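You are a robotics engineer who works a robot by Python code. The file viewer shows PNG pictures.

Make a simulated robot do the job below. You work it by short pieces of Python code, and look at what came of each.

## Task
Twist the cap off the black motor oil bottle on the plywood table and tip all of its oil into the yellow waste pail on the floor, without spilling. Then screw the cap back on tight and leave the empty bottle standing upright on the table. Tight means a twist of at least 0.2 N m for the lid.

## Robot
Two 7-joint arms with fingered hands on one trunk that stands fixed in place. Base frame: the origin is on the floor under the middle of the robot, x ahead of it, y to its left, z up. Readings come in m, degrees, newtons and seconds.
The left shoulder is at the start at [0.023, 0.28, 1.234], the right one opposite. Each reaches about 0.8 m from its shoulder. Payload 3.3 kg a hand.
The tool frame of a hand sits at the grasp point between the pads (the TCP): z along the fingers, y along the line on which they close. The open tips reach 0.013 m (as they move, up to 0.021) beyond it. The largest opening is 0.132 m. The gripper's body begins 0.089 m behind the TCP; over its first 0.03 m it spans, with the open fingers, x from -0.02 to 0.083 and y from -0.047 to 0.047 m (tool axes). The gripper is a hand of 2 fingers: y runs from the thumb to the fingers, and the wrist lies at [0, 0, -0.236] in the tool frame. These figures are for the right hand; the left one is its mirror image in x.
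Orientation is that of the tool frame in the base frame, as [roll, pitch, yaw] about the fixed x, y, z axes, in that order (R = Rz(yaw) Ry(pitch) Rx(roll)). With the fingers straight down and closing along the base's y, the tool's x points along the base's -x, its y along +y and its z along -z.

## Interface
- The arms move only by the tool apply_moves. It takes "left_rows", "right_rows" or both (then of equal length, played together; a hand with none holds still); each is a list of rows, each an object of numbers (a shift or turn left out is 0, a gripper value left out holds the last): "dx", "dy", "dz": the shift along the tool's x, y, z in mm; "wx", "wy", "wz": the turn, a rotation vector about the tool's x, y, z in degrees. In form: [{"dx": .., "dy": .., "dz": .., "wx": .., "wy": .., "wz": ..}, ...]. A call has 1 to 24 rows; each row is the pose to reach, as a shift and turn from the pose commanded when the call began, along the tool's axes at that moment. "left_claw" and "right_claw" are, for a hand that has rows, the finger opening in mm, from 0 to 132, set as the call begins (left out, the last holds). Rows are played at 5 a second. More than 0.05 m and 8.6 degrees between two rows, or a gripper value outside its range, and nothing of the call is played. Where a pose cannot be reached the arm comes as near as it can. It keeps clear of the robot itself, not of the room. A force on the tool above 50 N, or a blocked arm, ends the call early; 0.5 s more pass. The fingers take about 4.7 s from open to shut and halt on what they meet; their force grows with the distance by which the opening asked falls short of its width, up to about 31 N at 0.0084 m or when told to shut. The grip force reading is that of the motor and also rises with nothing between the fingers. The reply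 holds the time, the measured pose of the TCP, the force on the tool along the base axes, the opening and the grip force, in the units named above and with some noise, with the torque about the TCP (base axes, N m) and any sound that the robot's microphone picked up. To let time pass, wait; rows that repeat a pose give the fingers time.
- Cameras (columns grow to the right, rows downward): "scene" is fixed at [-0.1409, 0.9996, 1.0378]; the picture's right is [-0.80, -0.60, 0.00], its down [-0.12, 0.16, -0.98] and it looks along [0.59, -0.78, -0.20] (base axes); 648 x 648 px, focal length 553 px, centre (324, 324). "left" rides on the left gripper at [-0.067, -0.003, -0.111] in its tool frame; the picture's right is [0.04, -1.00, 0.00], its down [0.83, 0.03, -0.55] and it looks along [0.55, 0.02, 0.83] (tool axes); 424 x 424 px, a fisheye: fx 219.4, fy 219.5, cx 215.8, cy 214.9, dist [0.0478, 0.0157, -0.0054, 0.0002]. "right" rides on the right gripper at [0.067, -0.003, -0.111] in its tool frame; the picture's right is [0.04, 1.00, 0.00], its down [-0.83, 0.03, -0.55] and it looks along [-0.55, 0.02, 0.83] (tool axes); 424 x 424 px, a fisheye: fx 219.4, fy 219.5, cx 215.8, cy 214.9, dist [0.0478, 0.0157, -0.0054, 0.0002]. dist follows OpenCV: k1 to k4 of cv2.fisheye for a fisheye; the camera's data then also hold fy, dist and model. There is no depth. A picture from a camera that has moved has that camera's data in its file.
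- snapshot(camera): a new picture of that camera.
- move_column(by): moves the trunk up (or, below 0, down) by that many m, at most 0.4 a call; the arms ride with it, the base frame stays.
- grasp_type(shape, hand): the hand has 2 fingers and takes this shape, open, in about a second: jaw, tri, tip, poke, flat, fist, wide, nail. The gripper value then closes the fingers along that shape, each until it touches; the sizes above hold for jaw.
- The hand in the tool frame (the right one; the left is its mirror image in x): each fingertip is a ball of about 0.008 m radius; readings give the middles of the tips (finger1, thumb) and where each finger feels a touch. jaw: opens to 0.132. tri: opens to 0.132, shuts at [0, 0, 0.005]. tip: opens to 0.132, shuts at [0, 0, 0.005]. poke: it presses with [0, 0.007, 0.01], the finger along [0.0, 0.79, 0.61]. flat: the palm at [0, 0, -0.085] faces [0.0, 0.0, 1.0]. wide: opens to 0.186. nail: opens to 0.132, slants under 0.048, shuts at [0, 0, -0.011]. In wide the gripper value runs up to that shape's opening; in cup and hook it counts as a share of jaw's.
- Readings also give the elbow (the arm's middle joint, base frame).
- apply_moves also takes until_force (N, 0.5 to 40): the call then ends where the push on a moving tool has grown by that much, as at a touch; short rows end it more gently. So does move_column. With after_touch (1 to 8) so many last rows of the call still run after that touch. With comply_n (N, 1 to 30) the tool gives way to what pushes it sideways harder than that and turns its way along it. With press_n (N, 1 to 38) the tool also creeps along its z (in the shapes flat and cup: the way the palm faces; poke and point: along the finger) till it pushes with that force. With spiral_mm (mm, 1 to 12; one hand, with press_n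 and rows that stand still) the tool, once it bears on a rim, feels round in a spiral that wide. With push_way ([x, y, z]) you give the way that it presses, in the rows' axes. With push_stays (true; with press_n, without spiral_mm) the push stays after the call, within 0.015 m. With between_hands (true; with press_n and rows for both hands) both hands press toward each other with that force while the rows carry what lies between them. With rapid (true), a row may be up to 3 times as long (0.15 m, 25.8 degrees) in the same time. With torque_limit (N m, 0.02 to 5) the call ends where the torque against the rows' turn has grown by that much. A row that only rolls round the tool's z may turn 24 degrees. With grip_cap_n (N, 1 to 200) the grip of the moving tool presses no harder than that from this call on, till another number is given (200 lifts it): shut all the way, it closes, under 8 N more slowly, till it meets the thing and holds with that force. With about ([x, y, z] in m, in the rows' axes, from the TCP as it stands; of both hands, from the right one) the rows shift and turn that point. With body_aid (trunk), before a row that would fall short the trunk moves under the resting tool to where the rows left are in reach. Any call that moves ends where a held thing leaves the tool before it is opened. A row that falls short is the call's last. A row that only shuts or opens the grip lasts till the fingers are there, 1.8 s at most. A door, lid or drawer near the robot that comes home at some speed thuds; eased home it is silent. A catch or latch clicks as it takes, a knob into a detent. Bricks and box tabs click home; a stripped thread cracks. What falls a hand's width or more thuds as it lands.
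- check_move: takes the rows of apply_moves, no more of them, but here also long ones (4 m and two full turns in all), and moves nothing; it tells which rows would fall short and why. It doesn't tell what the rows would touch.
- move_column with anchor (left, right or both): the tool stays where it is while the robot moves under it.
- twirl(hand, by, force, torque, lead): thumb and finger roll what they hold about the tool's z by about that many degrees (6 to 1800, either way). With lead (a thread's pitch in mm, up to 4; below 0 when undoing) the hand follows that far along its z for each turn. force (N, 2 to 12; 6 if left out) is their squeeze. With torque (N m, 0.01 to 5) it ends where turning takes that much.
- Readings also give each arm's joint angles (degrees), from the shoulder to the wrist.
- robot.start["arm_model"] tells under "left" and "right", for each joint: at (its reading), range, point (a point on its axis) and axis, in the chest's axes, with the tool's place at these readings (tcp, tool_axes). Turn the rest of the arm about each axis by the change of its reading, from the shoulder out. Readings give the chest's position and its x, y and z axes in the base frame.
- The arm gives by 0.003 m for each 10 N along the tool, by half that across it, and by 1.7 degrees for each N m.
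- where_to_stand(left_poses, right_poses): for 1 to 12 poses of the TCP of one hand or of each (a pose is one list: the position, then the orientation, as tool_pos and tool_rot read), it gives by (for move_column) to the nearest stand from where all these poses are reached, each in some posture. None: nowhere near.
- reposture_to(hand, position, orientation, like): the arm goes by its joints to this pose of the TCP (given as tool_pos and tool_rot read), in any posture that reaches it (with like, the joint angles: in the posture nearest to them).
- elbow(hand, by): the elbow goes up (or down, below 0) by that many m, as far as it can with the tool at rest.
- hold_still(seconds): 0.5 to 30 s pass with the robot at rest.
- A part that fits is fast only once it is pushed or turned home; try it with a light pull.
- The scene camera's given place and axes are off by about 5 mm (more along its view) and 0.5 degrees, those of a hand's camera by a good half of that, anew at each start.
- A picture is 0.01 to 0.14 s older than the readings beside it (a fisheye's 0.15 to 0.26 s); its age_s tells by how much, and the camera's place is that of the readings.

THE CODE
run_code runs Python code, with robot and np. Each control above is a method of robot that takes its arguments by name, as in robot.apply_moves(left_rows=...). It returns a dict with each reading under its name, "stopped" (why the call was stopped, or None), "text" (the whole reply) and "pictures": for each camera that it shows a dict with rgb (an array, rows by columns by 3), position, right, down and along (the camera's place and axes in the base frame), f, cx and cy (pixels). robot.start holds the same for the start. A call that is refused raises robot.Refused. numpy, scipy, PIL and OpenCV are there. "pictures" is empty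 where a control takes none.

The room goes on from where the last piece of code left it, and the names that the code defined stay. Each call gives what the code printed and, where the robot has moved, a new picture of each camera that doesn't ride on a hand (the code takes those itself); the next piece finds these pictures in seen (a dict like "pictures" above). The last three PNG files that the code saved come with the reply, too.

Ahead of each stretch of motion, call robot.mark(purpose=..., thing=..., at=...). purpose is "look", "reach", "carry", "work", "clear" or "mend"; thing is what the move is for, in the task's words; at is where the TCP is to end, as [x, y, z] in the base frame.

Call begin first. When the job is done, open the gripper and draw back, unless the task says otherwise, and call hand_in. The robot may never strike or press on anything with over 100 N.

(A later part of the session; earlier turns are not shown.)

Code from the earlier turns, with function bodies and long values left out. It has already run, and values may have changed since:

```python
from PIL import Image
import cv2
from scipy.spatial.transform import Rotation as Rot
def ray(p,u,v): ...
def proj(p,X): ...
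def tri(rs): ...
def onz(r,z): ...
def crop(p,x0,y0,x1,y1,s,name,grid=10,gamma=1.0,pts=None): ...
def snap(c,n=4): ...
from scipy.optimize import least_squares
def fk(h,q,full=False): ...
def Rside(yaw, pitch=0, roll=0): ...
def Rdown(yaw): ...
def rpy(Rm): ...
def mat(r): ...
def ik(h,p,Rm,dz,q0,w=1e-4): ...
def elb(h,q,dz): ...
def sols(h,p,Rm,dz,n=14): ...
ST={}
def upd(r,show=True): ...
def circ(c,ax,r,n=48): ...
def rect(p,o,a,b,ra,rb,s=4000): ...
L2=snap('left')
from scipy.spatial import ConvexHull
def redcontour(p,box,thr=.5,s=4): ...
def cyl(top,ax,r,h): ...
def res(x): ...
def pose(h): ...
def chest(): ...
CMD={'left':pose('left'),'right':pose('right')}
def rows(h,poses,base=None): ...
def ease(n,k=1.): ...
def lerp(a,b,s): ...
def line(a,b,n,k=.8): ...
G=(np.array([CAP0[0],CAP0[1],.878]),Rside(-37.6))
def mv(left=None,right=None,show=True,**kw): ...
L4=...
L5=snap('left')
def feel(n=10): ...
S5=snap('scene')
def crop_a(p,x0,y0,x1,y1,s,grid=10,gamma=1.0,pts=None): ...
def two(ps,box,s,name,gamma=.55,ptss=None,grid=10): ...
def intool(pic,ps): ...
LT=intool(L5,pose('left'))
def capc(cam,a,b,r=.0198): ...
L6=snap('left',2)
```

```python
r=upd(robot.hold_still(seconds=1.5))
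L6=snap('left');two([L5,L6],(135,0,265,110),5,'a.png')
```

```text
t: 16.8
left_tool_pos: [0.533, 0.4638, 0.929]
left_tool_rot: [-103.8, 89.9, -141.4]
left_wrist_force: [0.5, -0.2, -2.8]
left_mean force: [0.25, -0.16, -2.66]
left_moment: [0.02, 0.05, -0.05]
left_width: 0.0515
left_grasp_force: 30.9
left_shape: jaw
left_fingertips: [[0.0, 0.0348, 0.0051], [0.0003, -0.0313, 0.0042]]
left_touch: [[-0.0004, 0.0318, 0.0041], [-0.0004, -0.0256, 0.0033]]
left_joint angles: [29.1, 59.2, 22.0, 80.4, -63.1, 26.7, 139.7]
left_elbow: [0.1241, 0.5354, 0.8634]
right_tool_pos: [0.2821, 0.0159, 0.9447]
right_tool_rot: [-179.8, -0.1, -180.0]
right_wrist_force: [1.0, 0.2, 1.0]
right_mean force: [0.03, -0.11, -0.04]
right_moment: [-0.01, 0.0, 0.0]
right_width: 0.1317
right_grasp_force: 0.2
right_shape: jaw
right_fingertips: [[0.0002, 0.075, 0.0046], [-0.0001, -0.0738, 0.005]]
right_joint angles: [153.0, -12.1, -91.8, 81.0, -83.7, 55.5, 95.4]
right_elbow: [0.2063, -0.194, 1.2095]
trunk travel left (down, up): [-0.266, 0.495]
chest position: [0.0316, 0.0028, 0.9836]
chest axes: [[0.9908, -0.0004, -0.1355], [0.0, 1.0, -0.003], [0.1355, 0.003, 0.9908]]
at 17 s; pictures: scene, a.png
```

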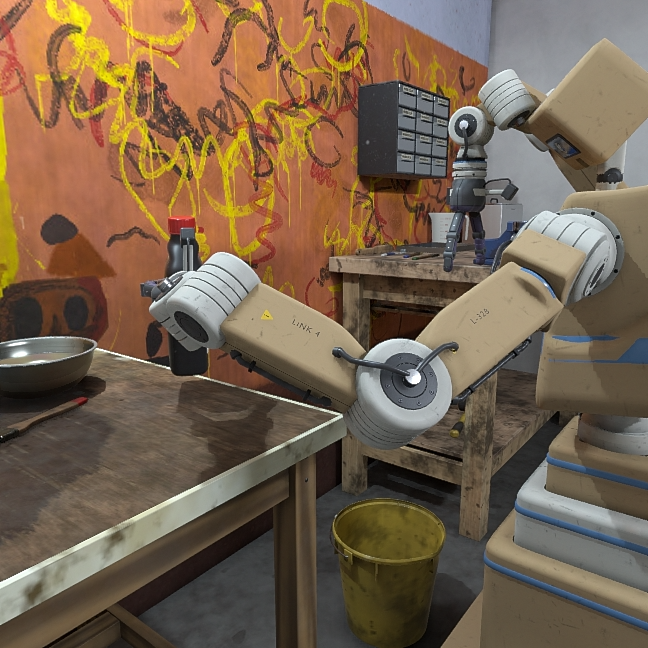

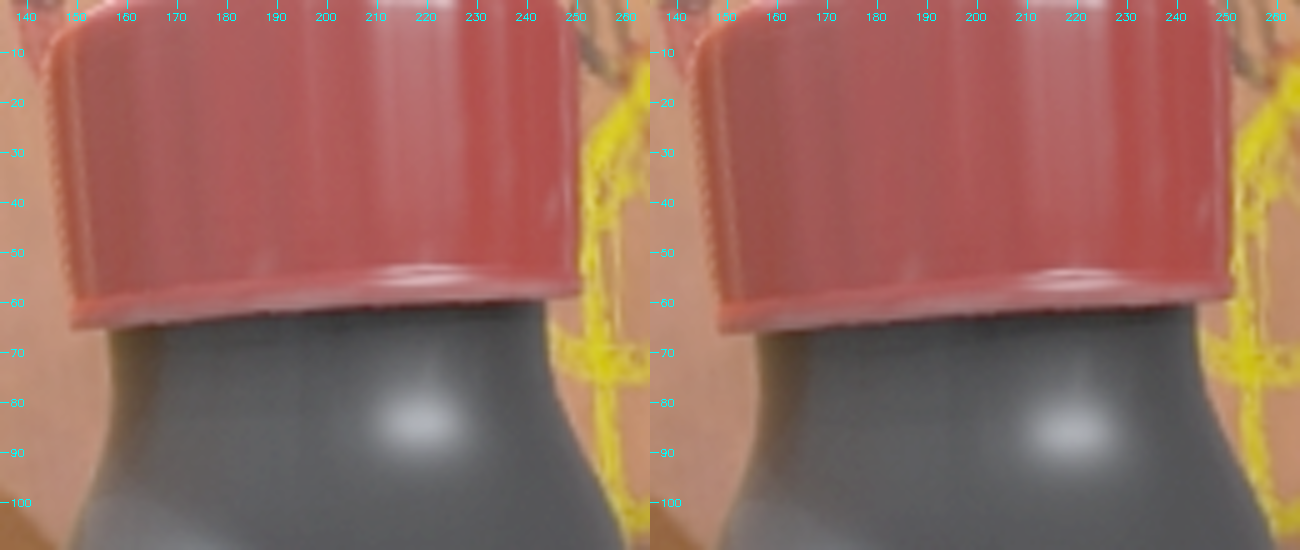

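```python
def onface(uv,z): 
    o,d=ray(LT,*uv); return o+d*(z-o[2])/d[2]
pairs=[((245,354),(241,357),-.054),((212,341.5),(212,350),-.058),((212,334),(212,345.5),-.058),((212,325.5),(212,341),-.058),((212,316.5),(212,335.5),-.058)]
for a,b,z in pairs: print(onface(a,z))
c4=capc(LT,(157.2,47),(247,43));c5=capc(LT,(149.3,64),(251,58))
for use in([0],[1,2,3,4]):
    def res(x):
        Rm=Rot.from_rotvec([0,x[0],0]).as_matrix(); piv=np.array([0,0,.004]); T=lambda X:Rm@(X-piv)+piv+[x[1],0,x[2]]
        o=[(proj(LT,T(onface(pairs[i][0],pairs[i][2])))[0,1]-pairs[i][1][1]) for i in use]
        return np.r_[o,(T(c4)-c5)[[0,2]]*1500]
    f=least_squares(res,[0.1,0,0]);print(np.degrees(f.x[0]),f.x[1:],f.fun)
g=lambda p:cv2.cvtColor(p['rgb'],cv2.COLOR_RGB2GRAY).astype(np.float32)
for box in((140,30,260,100),(180,300,245,360)):
    x0,y0,x1,y1=box; W=np.eye(2,3,dtype=np.float32)
    print(cv2.findTransformECC(g(L5)[y0:y1,x0:x1],g(L6)[y0:y1,x0:x1],W,cv2.MOTION_TRANSLATION))
```

```text
[ 0.0883 -0.0171 -0.054 ]
[ 0.0553  0.0042 -0.058 ]
[ 0.0452  0.0037 -0.058 ]
[ 0.0352  0.0032 -0.058 ]
[ 0.026   0.0027 -0.058 ]
-5.213778462376748 [ 0.0076 -0.0059] [0. 0. 0.]
-5.350433507515142 [ 0.0077 -0.0059] [ 0.7192  0.4191 -0.5082 -0.7476  0.2021 -0.2833]
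(0.9955689524304392, array([[ 1.   ,  0.   , -0.057],
       [ 0.   ,  1.   ,  1.055]], dtype=float32))
(0.9669185203161479, array([[1.    , 0.    , 0.7532],
       [0.    , 1.    , 0.2913]], dtype=float32))
at 17 s; pictures: none, as the robot has not moved
```

```python
def shift(a,b,box):
    x0,y0,x1,y1=box; W=np.eye(2,3,dtype=np.float32)
    try: cc,W=cv2.findTransformECC(g(a)[y0:y1,x0:x1],g(b)[y0:y1,x0:x1],W,cv2.MOTION_TRANSLATION); return round(cc,3),W[:,2]
    except Exception as e: return None
T1=(np.array([.47,.445,.93]),Rside(-40,5))
robot.mark(purpose='carry',thing='black motor oil bottle',at=[.43,-.07,.62])
r=mv(left=line(CMD['left'],T1,6))
L7=snap('left');two([L6,L7],(120,0,300,400),3,'a.png',grid=20)
print(shift(L6,L7,(160,30,240,100)),shift(L6,L7,(180,300,245,360)))
```

```text
t: 18.5
left_tool_pos: [0.4693, 0.4452, 0.9323]
left_tool_rot: [-176.7, 84.7, 143.4]
left_wrist_force: [-0.6, 0.6, -2.6]
left_moment: [0.0, -0.02, 0.02]
left_width: 0.0515
left_grasp_force: 31.7
left_shape: jaw
left_fingertips: [[0.0, 0.0348, 0.0051], [0.0003, -0.0313, 0.0042]]
left_touch: [[0.0005, 0.0319, 0.0039], [-0.0004, -0.0266, 0.0035]]
left_joint angles: [13.5, 59.3, 41.2, 96.8, -70.1, 25.4, 148.8]
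left_elbow: [0.0811, 0.5379, 0.853]
right_tool_pos: [0.2822, 0.0159, 0.9445]
right_tool_rot: [-179.8, -0.1, -180.0]
right_wrist_force: [0.1, 0.0, -0.4]
right_moment: [0.0, 0.01, 0.02]
right_width: 0.1317
right_grasp_force: 0.0
right_shape: jaw
right_fingertips: [[0.0002, 0.075, 0.0046], [-0.0001, -0.0738, 0.005]]
right_joint angles: [153.0, -12.1, -91.9, 80.9, -83.7, 55.5, 95.4]
right_elbow: [0.205, -0.1936, 1.2106]
left joints allow a turn about the tool's z of: [340.0, -20.0]
trunk travel left (down, up): [-0.266, 0.495]
chest position: [0.0313, 0.0027, 0.9836]
chest axes: [[0.9908, -0.0004, -0.1352], [0.0, 1.0, -0.003], [0.1352, 0.0029, 0.9908]]
(0.967, array([-0.0945, -1.6599], dtype=float32)) (0.949, array([-1.4134, -0.4381], dtype=float32))
at 19 s; pictures: scene, a.png
```

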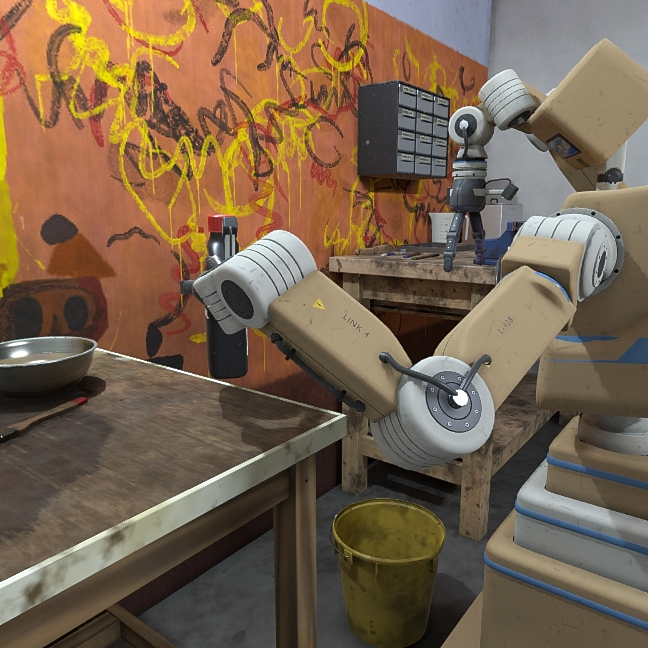

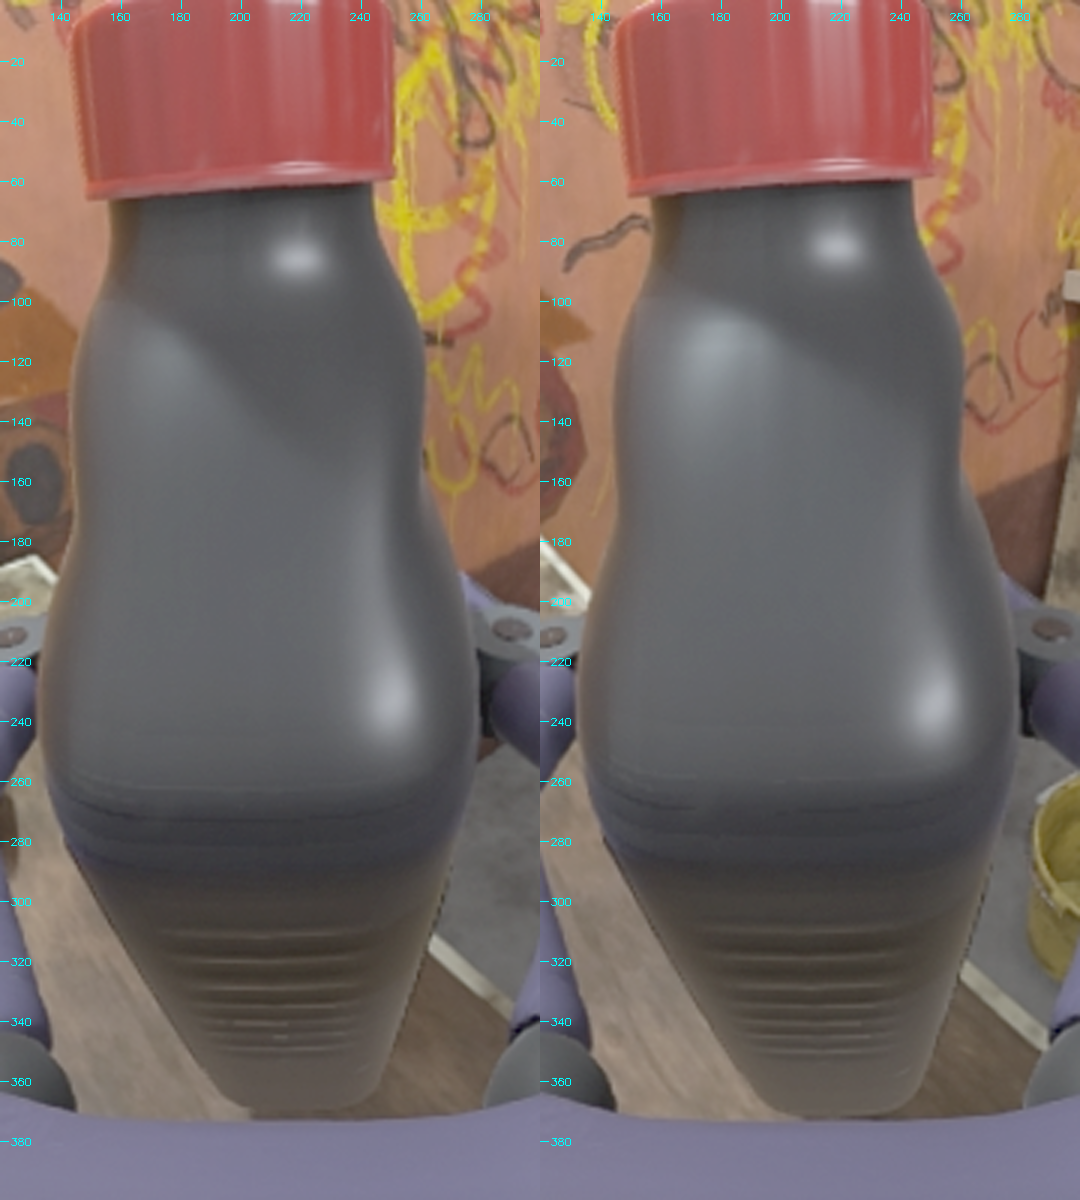

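```python
C0,CA=chest()
capT=np.array([-.1005,.003,-.019]); axT=np.array([-np.cos(np.radians(5)),0,-np.sin(np.radians(5))])  # cap top, bottle axis in left tool
def Rcap(ax,yaw):
    z=np.array([0,0,1.]); w=np.cross(z,ax); s=np.linalg.norm(w)
    return Rot.from_rotvec(w/max(s,1e-9)*np.arctan2(s,ax[2])).as_matrix()@Rdown(yaw)
qr=np.array(ST['right_joint angles']);ql=np.array([15,15,-50,85,0,10,115.])
for p in([.45,-.03,.66],[.45,-.03,.72],[.48,-.02,.68]):
  for yaw,roll in((-45,10),(-45,20),(-45,30),(-30,20)):
    Rl=Rside(yaw,5,roll); ax=Rl@axT; c=p+Rl@capT
    a,e=ik('left',p,Rl,0,ql); out=[]
    for off in(.05,-.008):
        b,e2=ik('right',c+ax*off,Rcap(ax,0),0,np.array([115,-2,-105,75,-60,20,80.]),w=1e-3); out+=[b.round(0),round(e2,3)]
    print(p,yaw,roll,a.round(0),round(e,3),*out,elb('right',b,0).round(2))
```

```text
[0.45, -0.03, 0.66] -45 10 [ 16.  16. -52.  99.   6.  -8.  97.] 0.0 [ 127.    3. -102.   89.  -72.   22.   89.] 0.0 [ 120.    1. -106.   88.  -68.   16.   89.] 0.0 [ 0.32 -0.26  1.09]
[0.45, -0.03, 0.66] -45 20 [ 18.  17. -55.  98.   8.  -8.  88.] 0.0 [126.  15. -99. 112. -66.   8. 100.] 0.0 [ 118.   11. -104.  107.  -62.    1.   97.] 0.0 [ 0.32 -0.31  1.08]
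[0.45, -0.03, 0.66] -45 30 [ 19.  18. -57.  98.   9.  -8.  79.] 0.0 [ 124.   24. -100.  129.  -61.   -8.  107.] 0.0 [ 116.   19. -105.  122.  -57.  -15.  101.] 0.0 [ 0.32 -0.35  1.07]
[0.45, -0.03, 0.66] -30 20 [ 10.   7. -58.  97.  27. -11.  74.] 0.0 [124.  20. -99. 108. -64.  12.  94.] 0.0 [ 117.   16. -103.  105.  -60.    5.   92.] 0.0 [ 0.32 -0.33  1.07]
[0.45, -0.03, 0.72] -45 10 [ 17.  17. -49. 110.   2. -20.  98.] 0.0 [ 134.    2. -100.   83.  -77.   31.   84.] 0.0 [ 127.    1. -102.   85.  -72.   24.   87.] 0.0 [ 0.31 -0.26  1.12]
[0.45, -0.03, 0.72] -45 20 [ 19.  18. -52. 110.   5. -20.  89.] 0.0 [132.  15. -95. 107. -70.  18.  98.] 0.0 [126.  12. -99. 106. -66.  10.  98.] 0.0 [ 0.31 -0.31  1.11]
[0.45, -0.03, 0.72] -45 30 [ 20.  19. -54. 110.   6. -20.  80.] 0.0 [132.  25. -94. 127. -64.   4. 108.] 0.0 [124.  20. -99. 122. -61.  -5. 104.] 0.0 [ 0.3  -0.36  1.1 ]
[0.45, -0.03, 0.72] -30 20 [ 11.   6. -57. 110.  28. -22.  68.] 0.0 [130.  19. -95. 104. -69.  21.  92.] 0.0 [124.  16. -99. 103. -65.  14.  92.] 0.0 [ 0.31 -0.33  1.1 ]
[0.48, -0.02, 0.68] -45 10 [ 21.  17. -50.  98.   2. -10. 101.] 0.0 [ 129.   -2. -105.   75.  -73.   29.   80.] 0.0 [ 122.   -4. -108.   75.  -69.   22.   82.] 0.0 [ 0.32 -0.23  1.09]
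[0.48, -0.02, 0.68] -45 20 [ 22.  18. -52.  98.   3. -10.  92.] 0.0 [127.  12. -99. 101. -67.  13.  93.] 0.0 [ 120.    9. -104.   97.  -63.    6.   91.] 0.0 [ 0.32 -0.3   1.09]
[0.48, -0.02, 0.68] -45 30 [ 23.  19. -54.  98.   5. -10.  83.] 0.0 [125.  23. -99. 120. -62.  -2. 101.] 0.0 [ 117.   18. -104.  113.  -57.   -9.   96.] 0.0 [ 0.32 -0.34  1.07]
[0.48, -0.02, 0.68] -30 20 [ 14.   7. -54.  99.  23. -15.  76.] 0.0 [ 125.   16. -100.   97.  -65.   17.   87.] 0.0 [ 118.   12. -103.   94.  -61.   11.   86.] 0.0 [ 0.32 -0.31  1.08]
at 19 s; pictures: none, as the robot has not moved
```

```python
from scipy.interpolate import CubicSpline,PchipInterpolator
def rows(h,poses,base=None):
    p0,R0=base if base is not None else CMD[h]; out=[]; prev=np.zeros(3)
    for p,Rm in poses:
        d=R0.T@(np.array(p)-p0)*1000; w=Rot.from_matrix(R0.T@Rm).as_rotvec(degrees=True); n=np.linalg.norm(w)
        if n>1e-6: w=min([w/n*(n+360*k) for k in(-1,0,1)],key=lambda c:np.linalg.norm(c-prev))
        prev=w
        out.append(dict(zip(('dx','dy','dz','wx','wy','wz'),[float(v) for v in np.r_[d,w]])))
    return out
def spline(W,n,k=.8):
    W=np.array(W,float); s=np.r_[0,np.cumsum(np.linalg.norm(np.diff(W[:,:3],axis=0),axis=1))]; return CubicSpline(s/s[-1],W,bc_type='natural')(ease(n,k))
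HOLD=(np.array([.45,-.03,.67]),Rside(-45,5,8))
Wl=spline([[.47,.445,.93,-40,5,0],[.50,.25,.895,-36,5,0],[.48,.09,.77,-40,5,4],[.45,-.03,.67,-45,5,8]],24)
Lp=[(w[:3],Rside(*w[3:])) for w in Wl]
ax=HOLD[1]@axT; c=HOLD[0]+HOLD[1]@capT; print(c,ax)
p0=CMD['right'][0];Rp=[]
for i,s in enumerate(ease(24,1)):
    a=np.array([0,0,1.])*(1-s)+ax*s;a/=np.linalg.norm(a)
    Rp.append((p0+(c+.085*ax-p0)*s+np.array([0,-.04,0])*np.sin(np.pi*s),Rcap(a,-200*(i+1)/24)))
print(robot.check_move(left_rows=rows('left',Lp),right_rows=rows('right',Rp))['text'])
a=np.array(ST['left_joint angles']);b=np.array(ST['right_joint angles'])
for i in range(24):
    a,e=ik('left',*Lp[i],0,a,w=1e-3);b,e2=ik('right',*Rp[i],0,b,w=1e-3)
    if i%2: pts=fk('left',a,True)[2]@CA.T+C0; print(Lp[i][0].round(2),a.round(0),round(e,3),pts[3].round(2),pts[4].round(2),pts[5].round(2),'|',Rp[i][0].round(2),b.round(0),round(e2,3))
```

```text
[ 0.435  -0.0306  0.7712] [-0.0986 -0.0974  0.9903]
right hand would fall short: row 10, 11, 12, 13, 14, 15, 16, 17, 18, 19, 20, 21, 22, 23, 24 (row 10: joint 5, 7 at its end (1 is at the shoulder); short by 0.007 m and 5.0 degrees; another posture of the arm reaches the last pose; with body_aid the robot looks for a place from which the rows are in reach)
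left fingertips at the last pose, as now bent (base frame): [[0.476, -0.011, 0.676], [0.428, -0.056, 0.667]]
right fingertips at the last pose, as now bent (base frame): [[0.401, -0.109, 0.842], [0.45, 0.029, 0.86]]
[0.47 0.43 0.93] [ 14.  57.  39. 100. -68.  23. 150.] 0.0 [0.09 0.54 0.84] [0.23 0.6  0.97] [0.29 0.58 0.95] | [0.29 0.01 0.94] [152. -12. -92.  80. -84.  55. 111.] 0.0
[0.48 0.4  0.93] [ 16.  53.  37. 107. -66.  16. 155.] 0.0 [0.09 0.52 0.83] [0.23 0.57 0.96] [0.3  0.54 0.95] | [0.29 0.   0.94] [150. -10. -92.  83. -84.  52. 128.] 0.0
[0.49 0.35 0.92] [ 18.  49.  32. 116. -63.   7. 160.] 0.0 [0.1  0.51 0.81] [0.24 0.53 0.95] [0.3  0.49 0.94] | [ 0.3  -0.01  0.93] [148.  -7. -91.  86. -84.  49. 145.] 0.0
[0.5  0.3  0.91] [ 21.  43.  24. 124. -61.  -4. 162.] 0.0 [0.12 0.49 0.79] [0.25 0.48 0.94] [0.31 0.44 0.93] | [ 0.32 -0.03  0.92] [145.  -3. -92.  89. -84.  46. 162.] 0.0
[0.5  0.24 0.89] [ 22.  35.  15. 129. -58. -16. 158.] 0.0 [0.13 0.45 0.76] [0.27 0.43 0.91] [0.31 0.38 0.91] | [ 0.34 -0.04  0.91] [143.  -2. -95.  87. -84.  45. 172.] 0.043
[0.5  0.18 0.85] [ 18.  25.   7. 130. -53. -24. 146.] 0.0 [0.12 0.41 0.73] [0.27 0.38 0.86] [0.31 0.32 0.87] | [ 0.36 -0.05  0.9 ] [ 144.   -7. -108.   74.  -84.   54.  172.] 0.163
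[0.49 0.13 0.81] [ 12.  15.   1. 127. -46. -26. 127.] 0.0 [0.1  0.35 0.7 ] [0.27 0.33 0.81] [0.3  0.28 0.83] | [ 0.37 -0.06  0.89] [ 145.  -20. -128.   56.  -84.   71.  172.] 0.255
[0.48 0.08 0.76] [  6.   7.  -5. 121. -40. -25. 109.] 0.0 [0.07 0.31 0.69] [0.26 0.29 0.76] [0.3  0.24 0.78] | [ 0.39 -0.05  0.88] [ 139.  -23. -143.   45.  -84.   84.  172.] 0.336
[0.47 0.04 0.73] [  3.   2. -10. 114. -34. -21.  96.] 0.0 [0.05 0.28 0.69] [0.25 0.25 0.73] [0.29 0.2  0.75] | [ 0.41 -0.05  0.87] [ 133.  -22. -147.   38.  -84.   87.  172.] 0.489
[0.46 0.01 0.7 ] [  2.  -2. -14. 108. -31. -17.  87.] 0.0 [0.05 0.26 0.69] [0.24 0.22 0.71] [0.29 0.17 0.72] | [ 0.42 -0.04  0.86] [ 127.  -18. -147.   31.  -84.   88.  172.] 0.697
[ 0.45 -0.02  0.68] [  1.  -4. -17. 103. -28. -14.  81.] 0.0 [0.04 0.25 0.69] [0.24 0.2  0.69] [0.29 0.15 0.7 ] | [ 0.42 -0.04  0.86] [ 120.  -14. -147.   25.  -84.   91.  172.] 0.917
[ 0.45 -0.03  0.67] [  1.  -5. -18. 100. -27. -13.  78.] 0.0 [0.04 0.25 0.69] [0.23 0.19 0.68] [0.28 0.14 0.69] | [ 0.43 -0.04  0.86] [ 115.  -10. -147.   20.  -84.   95.  172.] 1.141
at 19 s; pictures: scene
```

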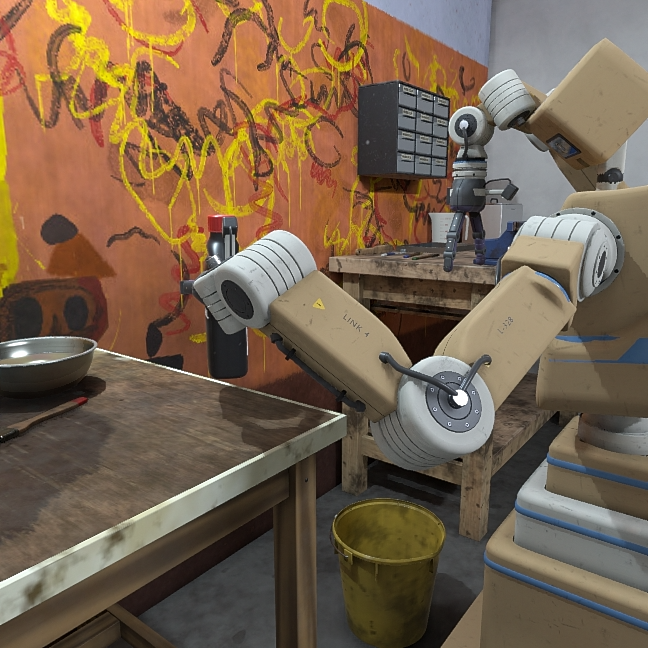

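```python
Rp=[]
for i,s in enumerate(ease(24,1)):
    a=np.array([0,0,1.])*(1-s)+ax*s;a/=np.linalg.norm(a)
    Rp.append((p0+(c+.06*ax-p0)*np.array([s,s,s*s])+np.array([0,-.04,0])*np.sin(np.pi*s),Rcap(a,-66*s)))
t=robot.check_move(left_rows=rows('left',Lp),right_rows=rows('right',Rp))['text'];print(t)
print([ (Rp[i][0]-(Lp[i][0]+Lp[i][1]@capT)).round(3) for i in range(8,24,2)])
if 'short' not in t:
    robot.mark(purpose='carry',thing='black motor oil bottle',at=[.45,-.03,.67])
    r=mv(left=Lp,right=Rp,right_claw=68)
    L8=snap('left');R8=snap('right');S8=snap('scene');PL8=pose('left');PR8=pose('right')
    crop(L8,0,0,424,424,2,'a.png',grid=50);crop(R8,0,0,424,424,2,'b.png',grid=50)
    print(shift(L7,L8,(160,30,240,100)),shift(L7,L8,(180,300,245,360)))
```

```text
every row is in reach
left fingertips at the last pose, as now bent (base frame): [[0.476, -0.011, 0.676], [0.428, -0.056, 0.667]]
right fingertips at the last pose, as now bent (base frame): [[0.495, -0.008, 0.836], [0.361, -0.067, 0.817]]
[array([-0.164, -0.308, -0.07 ]), array([-0.146, -0.263, -0.051]), array([-0.119, -0.215, -0.024]), array([-0.09 , -0.164,  0.003]), array([-0.061, -0.113,  0.024]), array([-0.037, -0.068,  0.039]), array([-0.019, -0.033,  0.049]), array([-0.008, -0.011,  0.056])]
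t: 24.4
left_tool_pos: [0.4462, -0.0339, 0.6701]
left_tool_rot: [122.8, 80.7, 77.7]
left_wrist_force: [-0.4, -0.7, -2.8]
left_moment: [-0.07, 0.0, 0.0]
left_width: 0.0515
left_grasp_force: 30.8
left_shape: jaw
left_fingertips: [[0.0, 0.0348, 0.0051], [0.0003, -0.0313, 0.0042]]
left_touch: [[0.0, 0.0306, 0.0036], [-0.0004, -0.0261, 0.0045]]
left_joint angles: [0.3, -5.5, -18.5, 100.7, -26.6, -13.2, 77.7]
left_elbow: [0.0413, 0.2425, 0.6922]
right_tool_pos: [0.426, -0.0377, 0.8312]
right_tool_rot: [172.5, -2.9, 114.2]
right_wrist_force: [-0.7, -0.7, 1.2]
right_moment: [0.02, 0.02, -0.02]
right_width: 0.0681
right_grasp_force: 0.0
right_shape: jaw
right_fingertips: [[-0.0002, 0.0416, 0.0051], [-0.0006, -0.0429, 0.0052]]
right_joint angles: [133.7, 0.0, -107.7, 86.3, -67.8, 31.5, 155.6]
right_elbow: [0.2873, -0.2531, 1.1471]
left joints allow a turn about the tool's z of: [310.0, -20.0]
right joints allow a turn about the tool's z of: [20.0, -350.0]
trunk travel left (down, up): [-0.266, 0.495]
chest position: [0.0314, -0.0001, 0.9844]
chest axes: [[0.9908, 0.0, -0.1353], [0.0, 1.0, -0.0002], [0.1353, 0.0002, 0.9908]]
None (0.934, array([-2.5993, -0.3674], dtype=float32))
at 24 s; pictures: scene, a.png, b.png
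```

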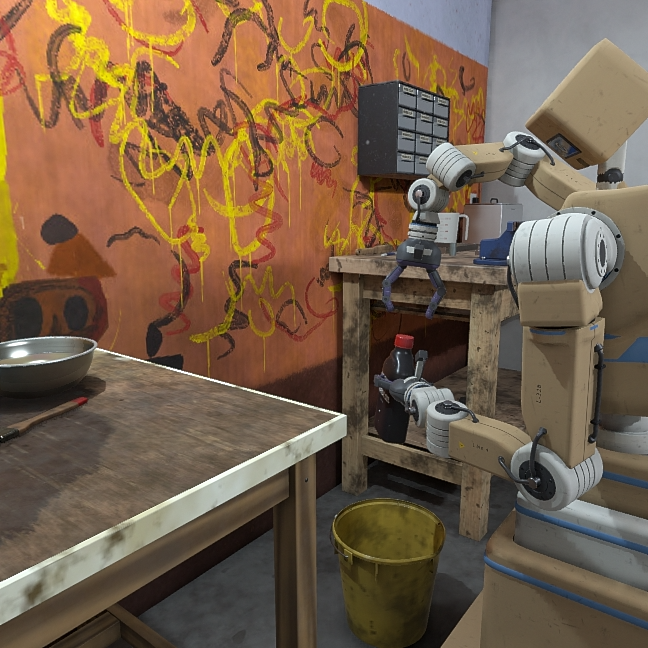

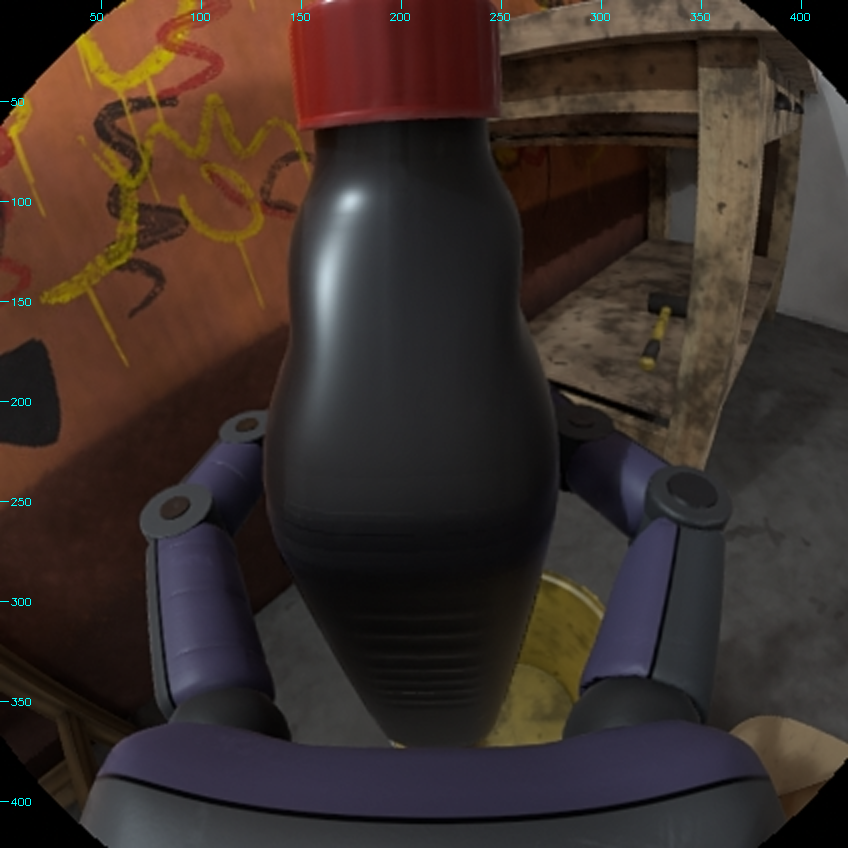

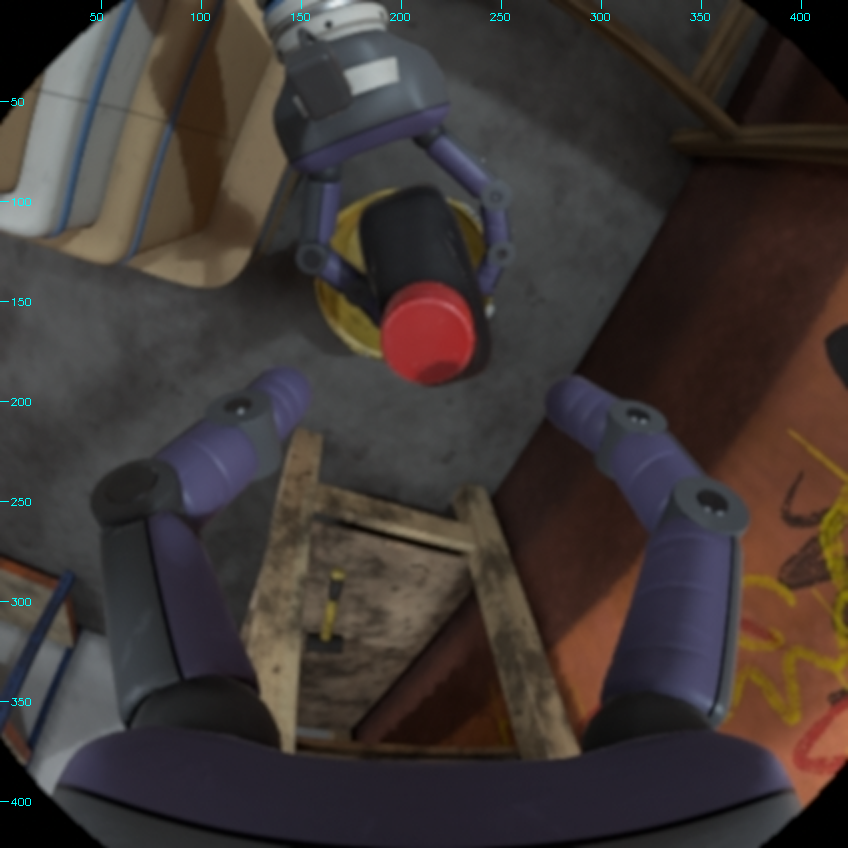

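```python
def redc(p,box,frac=.5,s=4):
    x0,y0,x1,y1=box
    a=cv2.resize(p['rgb'][y0:y1,x0:x1].astype(np.float32),None,fx=s,fy=s,interpolation=cv2.INTER_CUBIC)
    sc=(a[...,0]-a[...,1])-np.abs(a[...,1]-a[...,2])
    loc=cv2.dilate(sc,np.ones((6*s+1,6*s+1),np.uint8))
    m=((sc>frac*loc)&(loc>32)).astype(np.uint8)
    m=cv2.morphologyEx(m,cv2.MORPH_CLOSE,np.ones((3*s+1,3*s+1),np.uint8))
    c=max(cv2.findContours(m,cv2.RETR_EXTERNAL,cv2.CHAIN_APPROX_NONE)[0],key=cv2.contourArea)[:,0].astype(float)
    return (c+.5)/s-.5+[x0,y0]
def hd(pts2,c):
    E=ConvexHull(pts2).equations; return (c@E[:,:2].T+E[:,2]).max(1)
def unit(v): v=np.array(v,float); return v/np.linalg.norm(v)
cR=redc(R8,(180,130,250,200))[::6]; cL=redc(L8,(135,0,262,80)); cL=cL[cL[:,1]>2][::8]; cS=redc(S8,(385,325,425,360))[::4]
def fitcap(views,x0,r=None,h=None):
    def res(x):
        X=cyl(x[:3],unit([x[3],x[4],1]),r or x[5],h or x[6]); return np.concatenate([hd(proj(p,X),c) for p,c in views]+[(x[5:]-[.0198,.0215])*100])
    return least_squares(res,x0,loss='soft_l1',f_scale=.5,x_scale=[.001]*3+[.01,.01,.001,.001])
x0=np.r_[PL8[0]+PL8[1]@capT,-.1,-.1,.0198,.0215];print(x0)
f=fitcap([(R8,cR),(L8,cL)],x0);print('both',f.x,f.fun.std());FC=f.x
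for nm,v in(('R',(R8,cR)),('L',(L8,cL))):
    f=fitcap([v],x0,.0198,.0215);print(nm,f.x,f.fun.std())
X=cyl(FC[:3],unit([FC[3],FC[4],1]),FC[5],FC[6])
crop(R8,140,80,270,210,7,'a.png',pts=proj(R8,X),gamma=.7);crop(L8,130,0,270,100,7,'b.png',pts=proj(L8,X),gamma=.7)
a_=unit([FC[3],FC[4],1])
crop(S8,360,290,450,460,6,'c.png',gamma=.7,pts=proj(S8,np.vstack([X[::4],FC[:3]-np.outer(np.linspace(0,.226,20),a_),PR8[0]+np.array(ST['right_fingertips'])@PR8[1].T])))
print('in right tool',PR8[1].T@(FC[:3]-PR8[0]),PR8[1].T@a_,'in left',PL8[1].T@(FC[:3]-PL8[0]),PL8[1].T@a_)
print(proj(R8,PR8[0]+np.array(ST['right_fingertips'])@PR8[1].T))
```

```text
[ 0.4314 -0.0344  0.7713 -0.1    -0.1     0.0198  0.0215]
both [ 0.4311 -0.0308  0.779  -0.2056  0.0072  0.0204  0.0287] 2.3327288128068147
R [ 0.4327 -0.036   0.7713 -0.113  -0.1141  0.0198  0.0215] 0.31134026380418034
L [ 0.4304 -0.0284  0.7709 -0.16   -0.0401  0.0198  0.0215] 1.9153262154049888
in right tool [0.0015 0.0006 0.0529] [ 0.1384 -0.0521 -0.989 ] in left [-0.1075  0.0063 -0.0223] [-0.9724 -0.0042 -0.2331]
[[280.589  200.8093]
 [146.4045 196.9395]]
at 24 s; pictures: a.png, b.png, c.png
```

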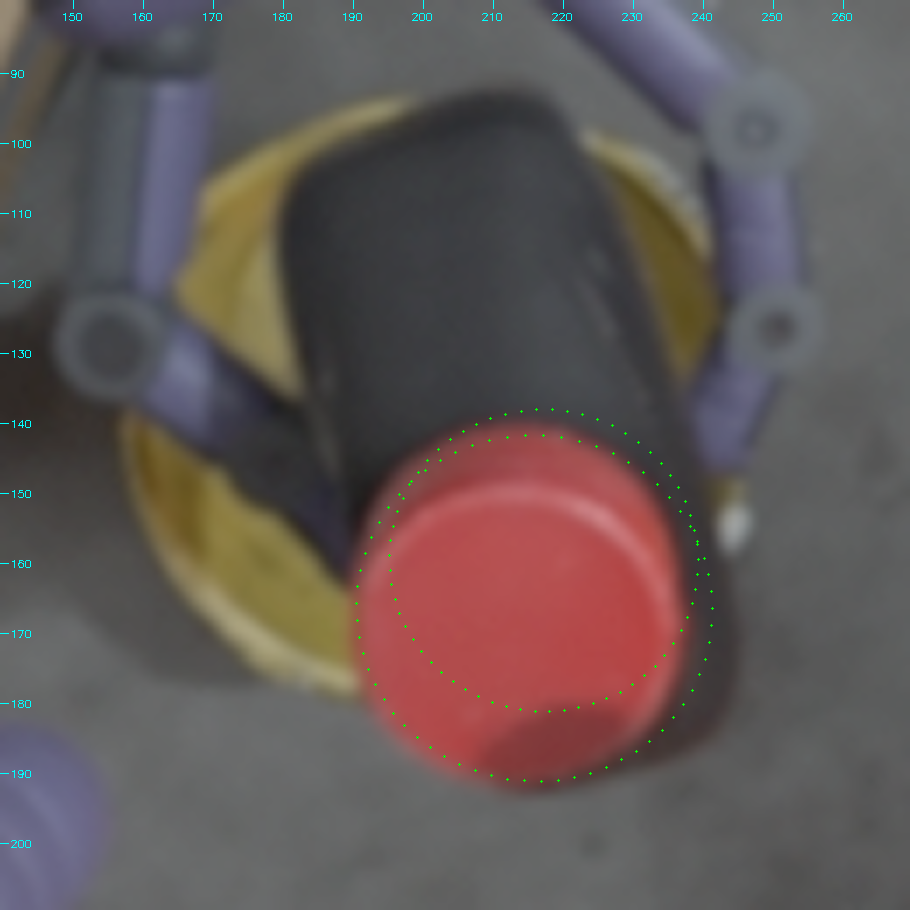

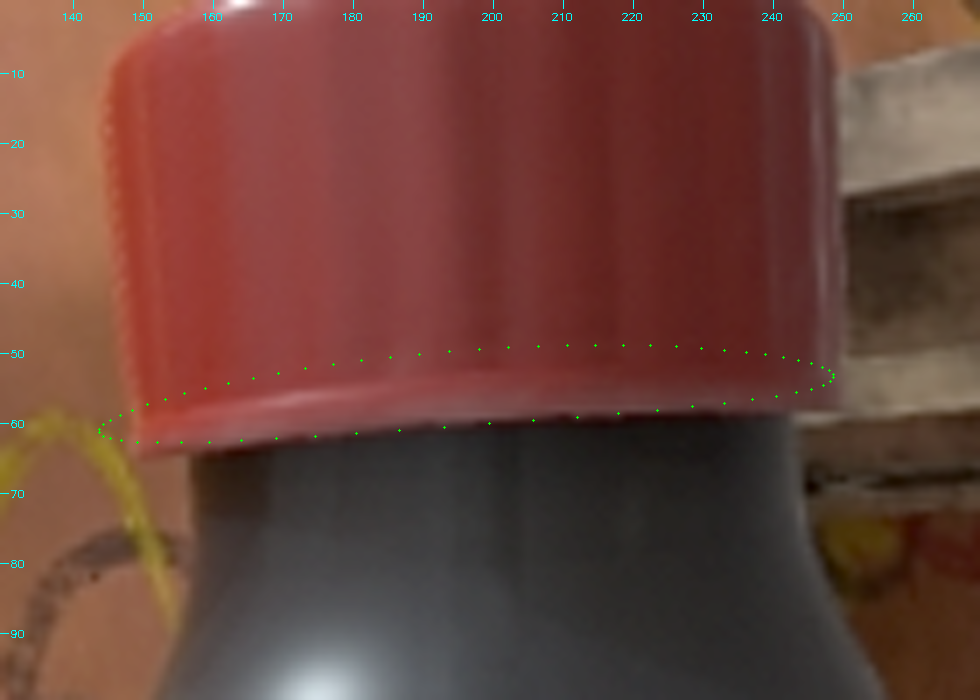

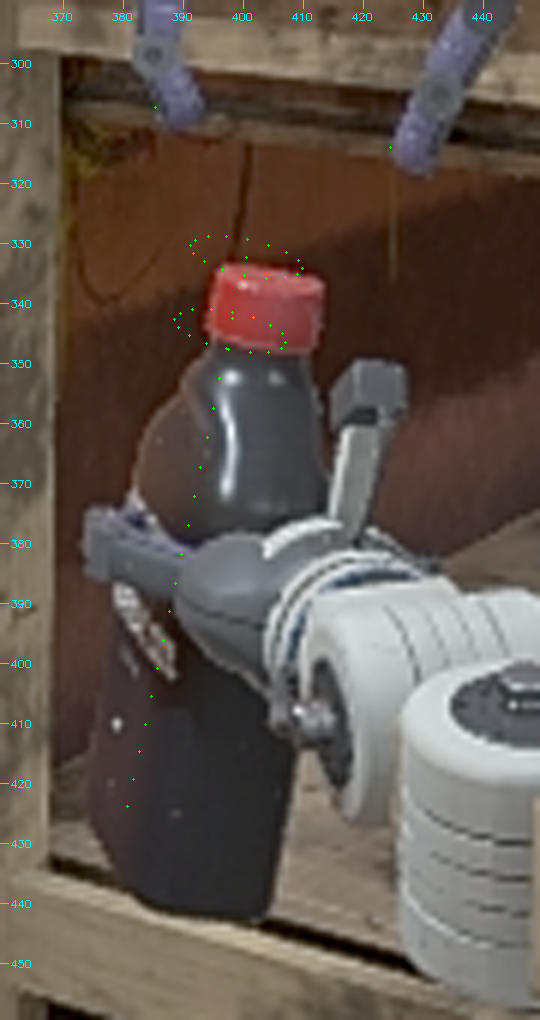

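```python
CMD['right']=pose('right');CMD['left']=pose('left')
ctop=np.array([.432,-.0352,.7713]); AX=unit(PL8[1]@axT)
GC=(ctop-.005*AX,Rcap(AX,-66))
robot.mark(purpose='reach',thing='cap',at=[float(v) for v in GC[0]])
r=mv(right=line(CMD['right'],GC,6))
L9=snap('left');R9=snap('right');PL9=pose('left');PR9=pose('right')
def tips(h): p,Rm=pose(h); return p+np.array(ST[h+'_fingertips'])@Rm.T
cR=redc(R9,(165,150,265,250))[::6]
f=fitcap([(R9,cR)],x0,.0198,.0215);print(f.x,f.fun.std()); a_=unit([f.x[3],f.x[4],1])
print('in right tool',PR9[1].T@(f.x[:3]-PR9[0]),PR9[1].T@a_)
crop(R9,110,140,320,260,6,'a.png',pts=proj(R9,np.vstack([cyl(f.x[:3],a_,.0198,.0215),tips('right')])),gamma=.7)
crop(L9,70,0,330,120,5,'b.png',pts=proj(L9,tips('right')),gamma=.7)
```

```text
t: 26.1
left_tool_pos: [0.4462, -0.0341, 0.6702]
left_tool_rot: [122.8, 80.7, 77.6]
left_wrist_force: [-0.2, 0.4, -3.3]
left_moment: [0.04, 0.02, 0.0]
left_width: 0.0515
left_grasp_force: 31.1
left_shape: jaw
left_fingertips: [[0.0, 0.0348, 0.0051], [0.0003, -0.0313, 0.0042]]
left_touch: [[0.0004, 0.0315, 0.0041], [0.0003, -0.0261, 0.004]]
left_joint angles: [0.2, -5.5, -18.5, 100.7, -26.6, -13.1, 77.7]
left_elbow: [0.0413, 0.2425, 0.6922]
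right_tool_pos: [0.4344, -0.0341, 0.766]
right_tool_rot: [172.7, -2.9, 114.1]
right_wrist_force: [0.1, 0.5, 0.6]
right_moment: [-0.02, -0.02, 0.01]
right_width: 0.0681
right_grasp_force: 0.1
right_shape: jaw
right_fingertips: [[-0.0002, 0.0416, 0.0051], [-0.0006, -0.0429, 0.0052]]
right_joint angles: [125.0, -0.9, -110.2, 86.8, -64.7, 22.9, 156.4]
right_elbow: [0.3129, -0.2493, 1.1098]
right joints allow a turn about the tool's z of: [20.0, -350.0]
trunk travel left (down, up): [-0.266, 0.495]
chest position: [0.0315, -0.0001, 0.9844]
chest axes: [[0.9908, 0.0, -0.1354], [0.0, 1.0, -0.0002], [0.1354, 0.0002, 0.9908]]
[ 0.4278 -0.0269  0.7719 -0.15   -0.0668  0.0198  0.0215] 0.4667988948114751
in right tool [ 0.0095 -0.0024 -0.0057] [ 0.0501 -0.0355 -0.9981]
at 26 s; pictures: scene, a.png, b.png
```

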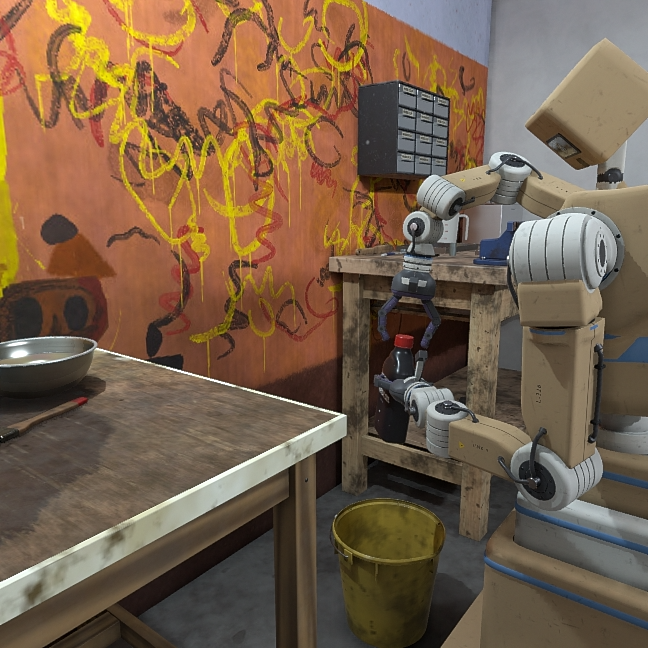

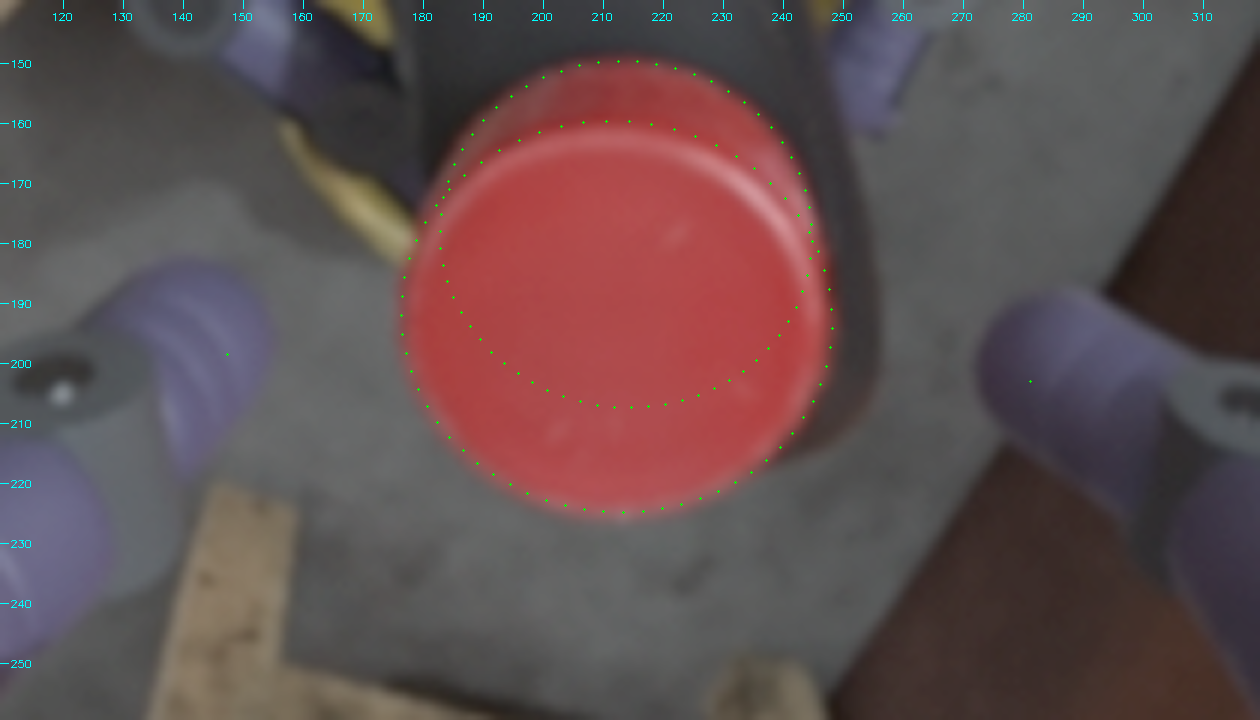

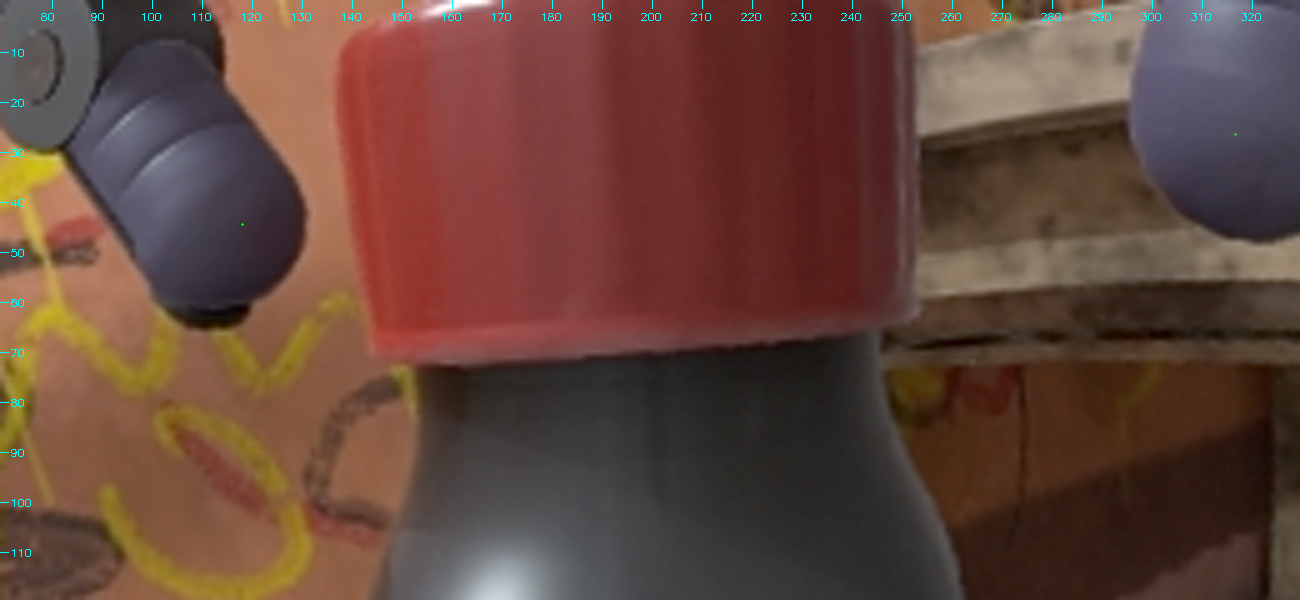

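```python
L10=snap('left')
two([L8,L9,L10],(125,0,290,390),3,'a.png',grid=20,gamma=.45)
print(capc(LT,(149.5,64),(250,58)),capc(LT,(144,70),(253.3,62)))
print(np.abs(L10['rgb'].astype(int)-L9['rgb']).mean(), robot.snapshot(camera='left')['text'])
S9=snap('scene');two([S8,S9],(360,310,450,460),6,'b.png')
R10=snap('right');crop(R10,100,40,320,250,5,'c.png',gamma=.6)
```

```text
[-0.0786  0.0032 -0.0166] [-0.076   0.0032 -0.0247]
0.4252681114275543 taken
at 26 s; pictures: a.png, b.png, c.png
```

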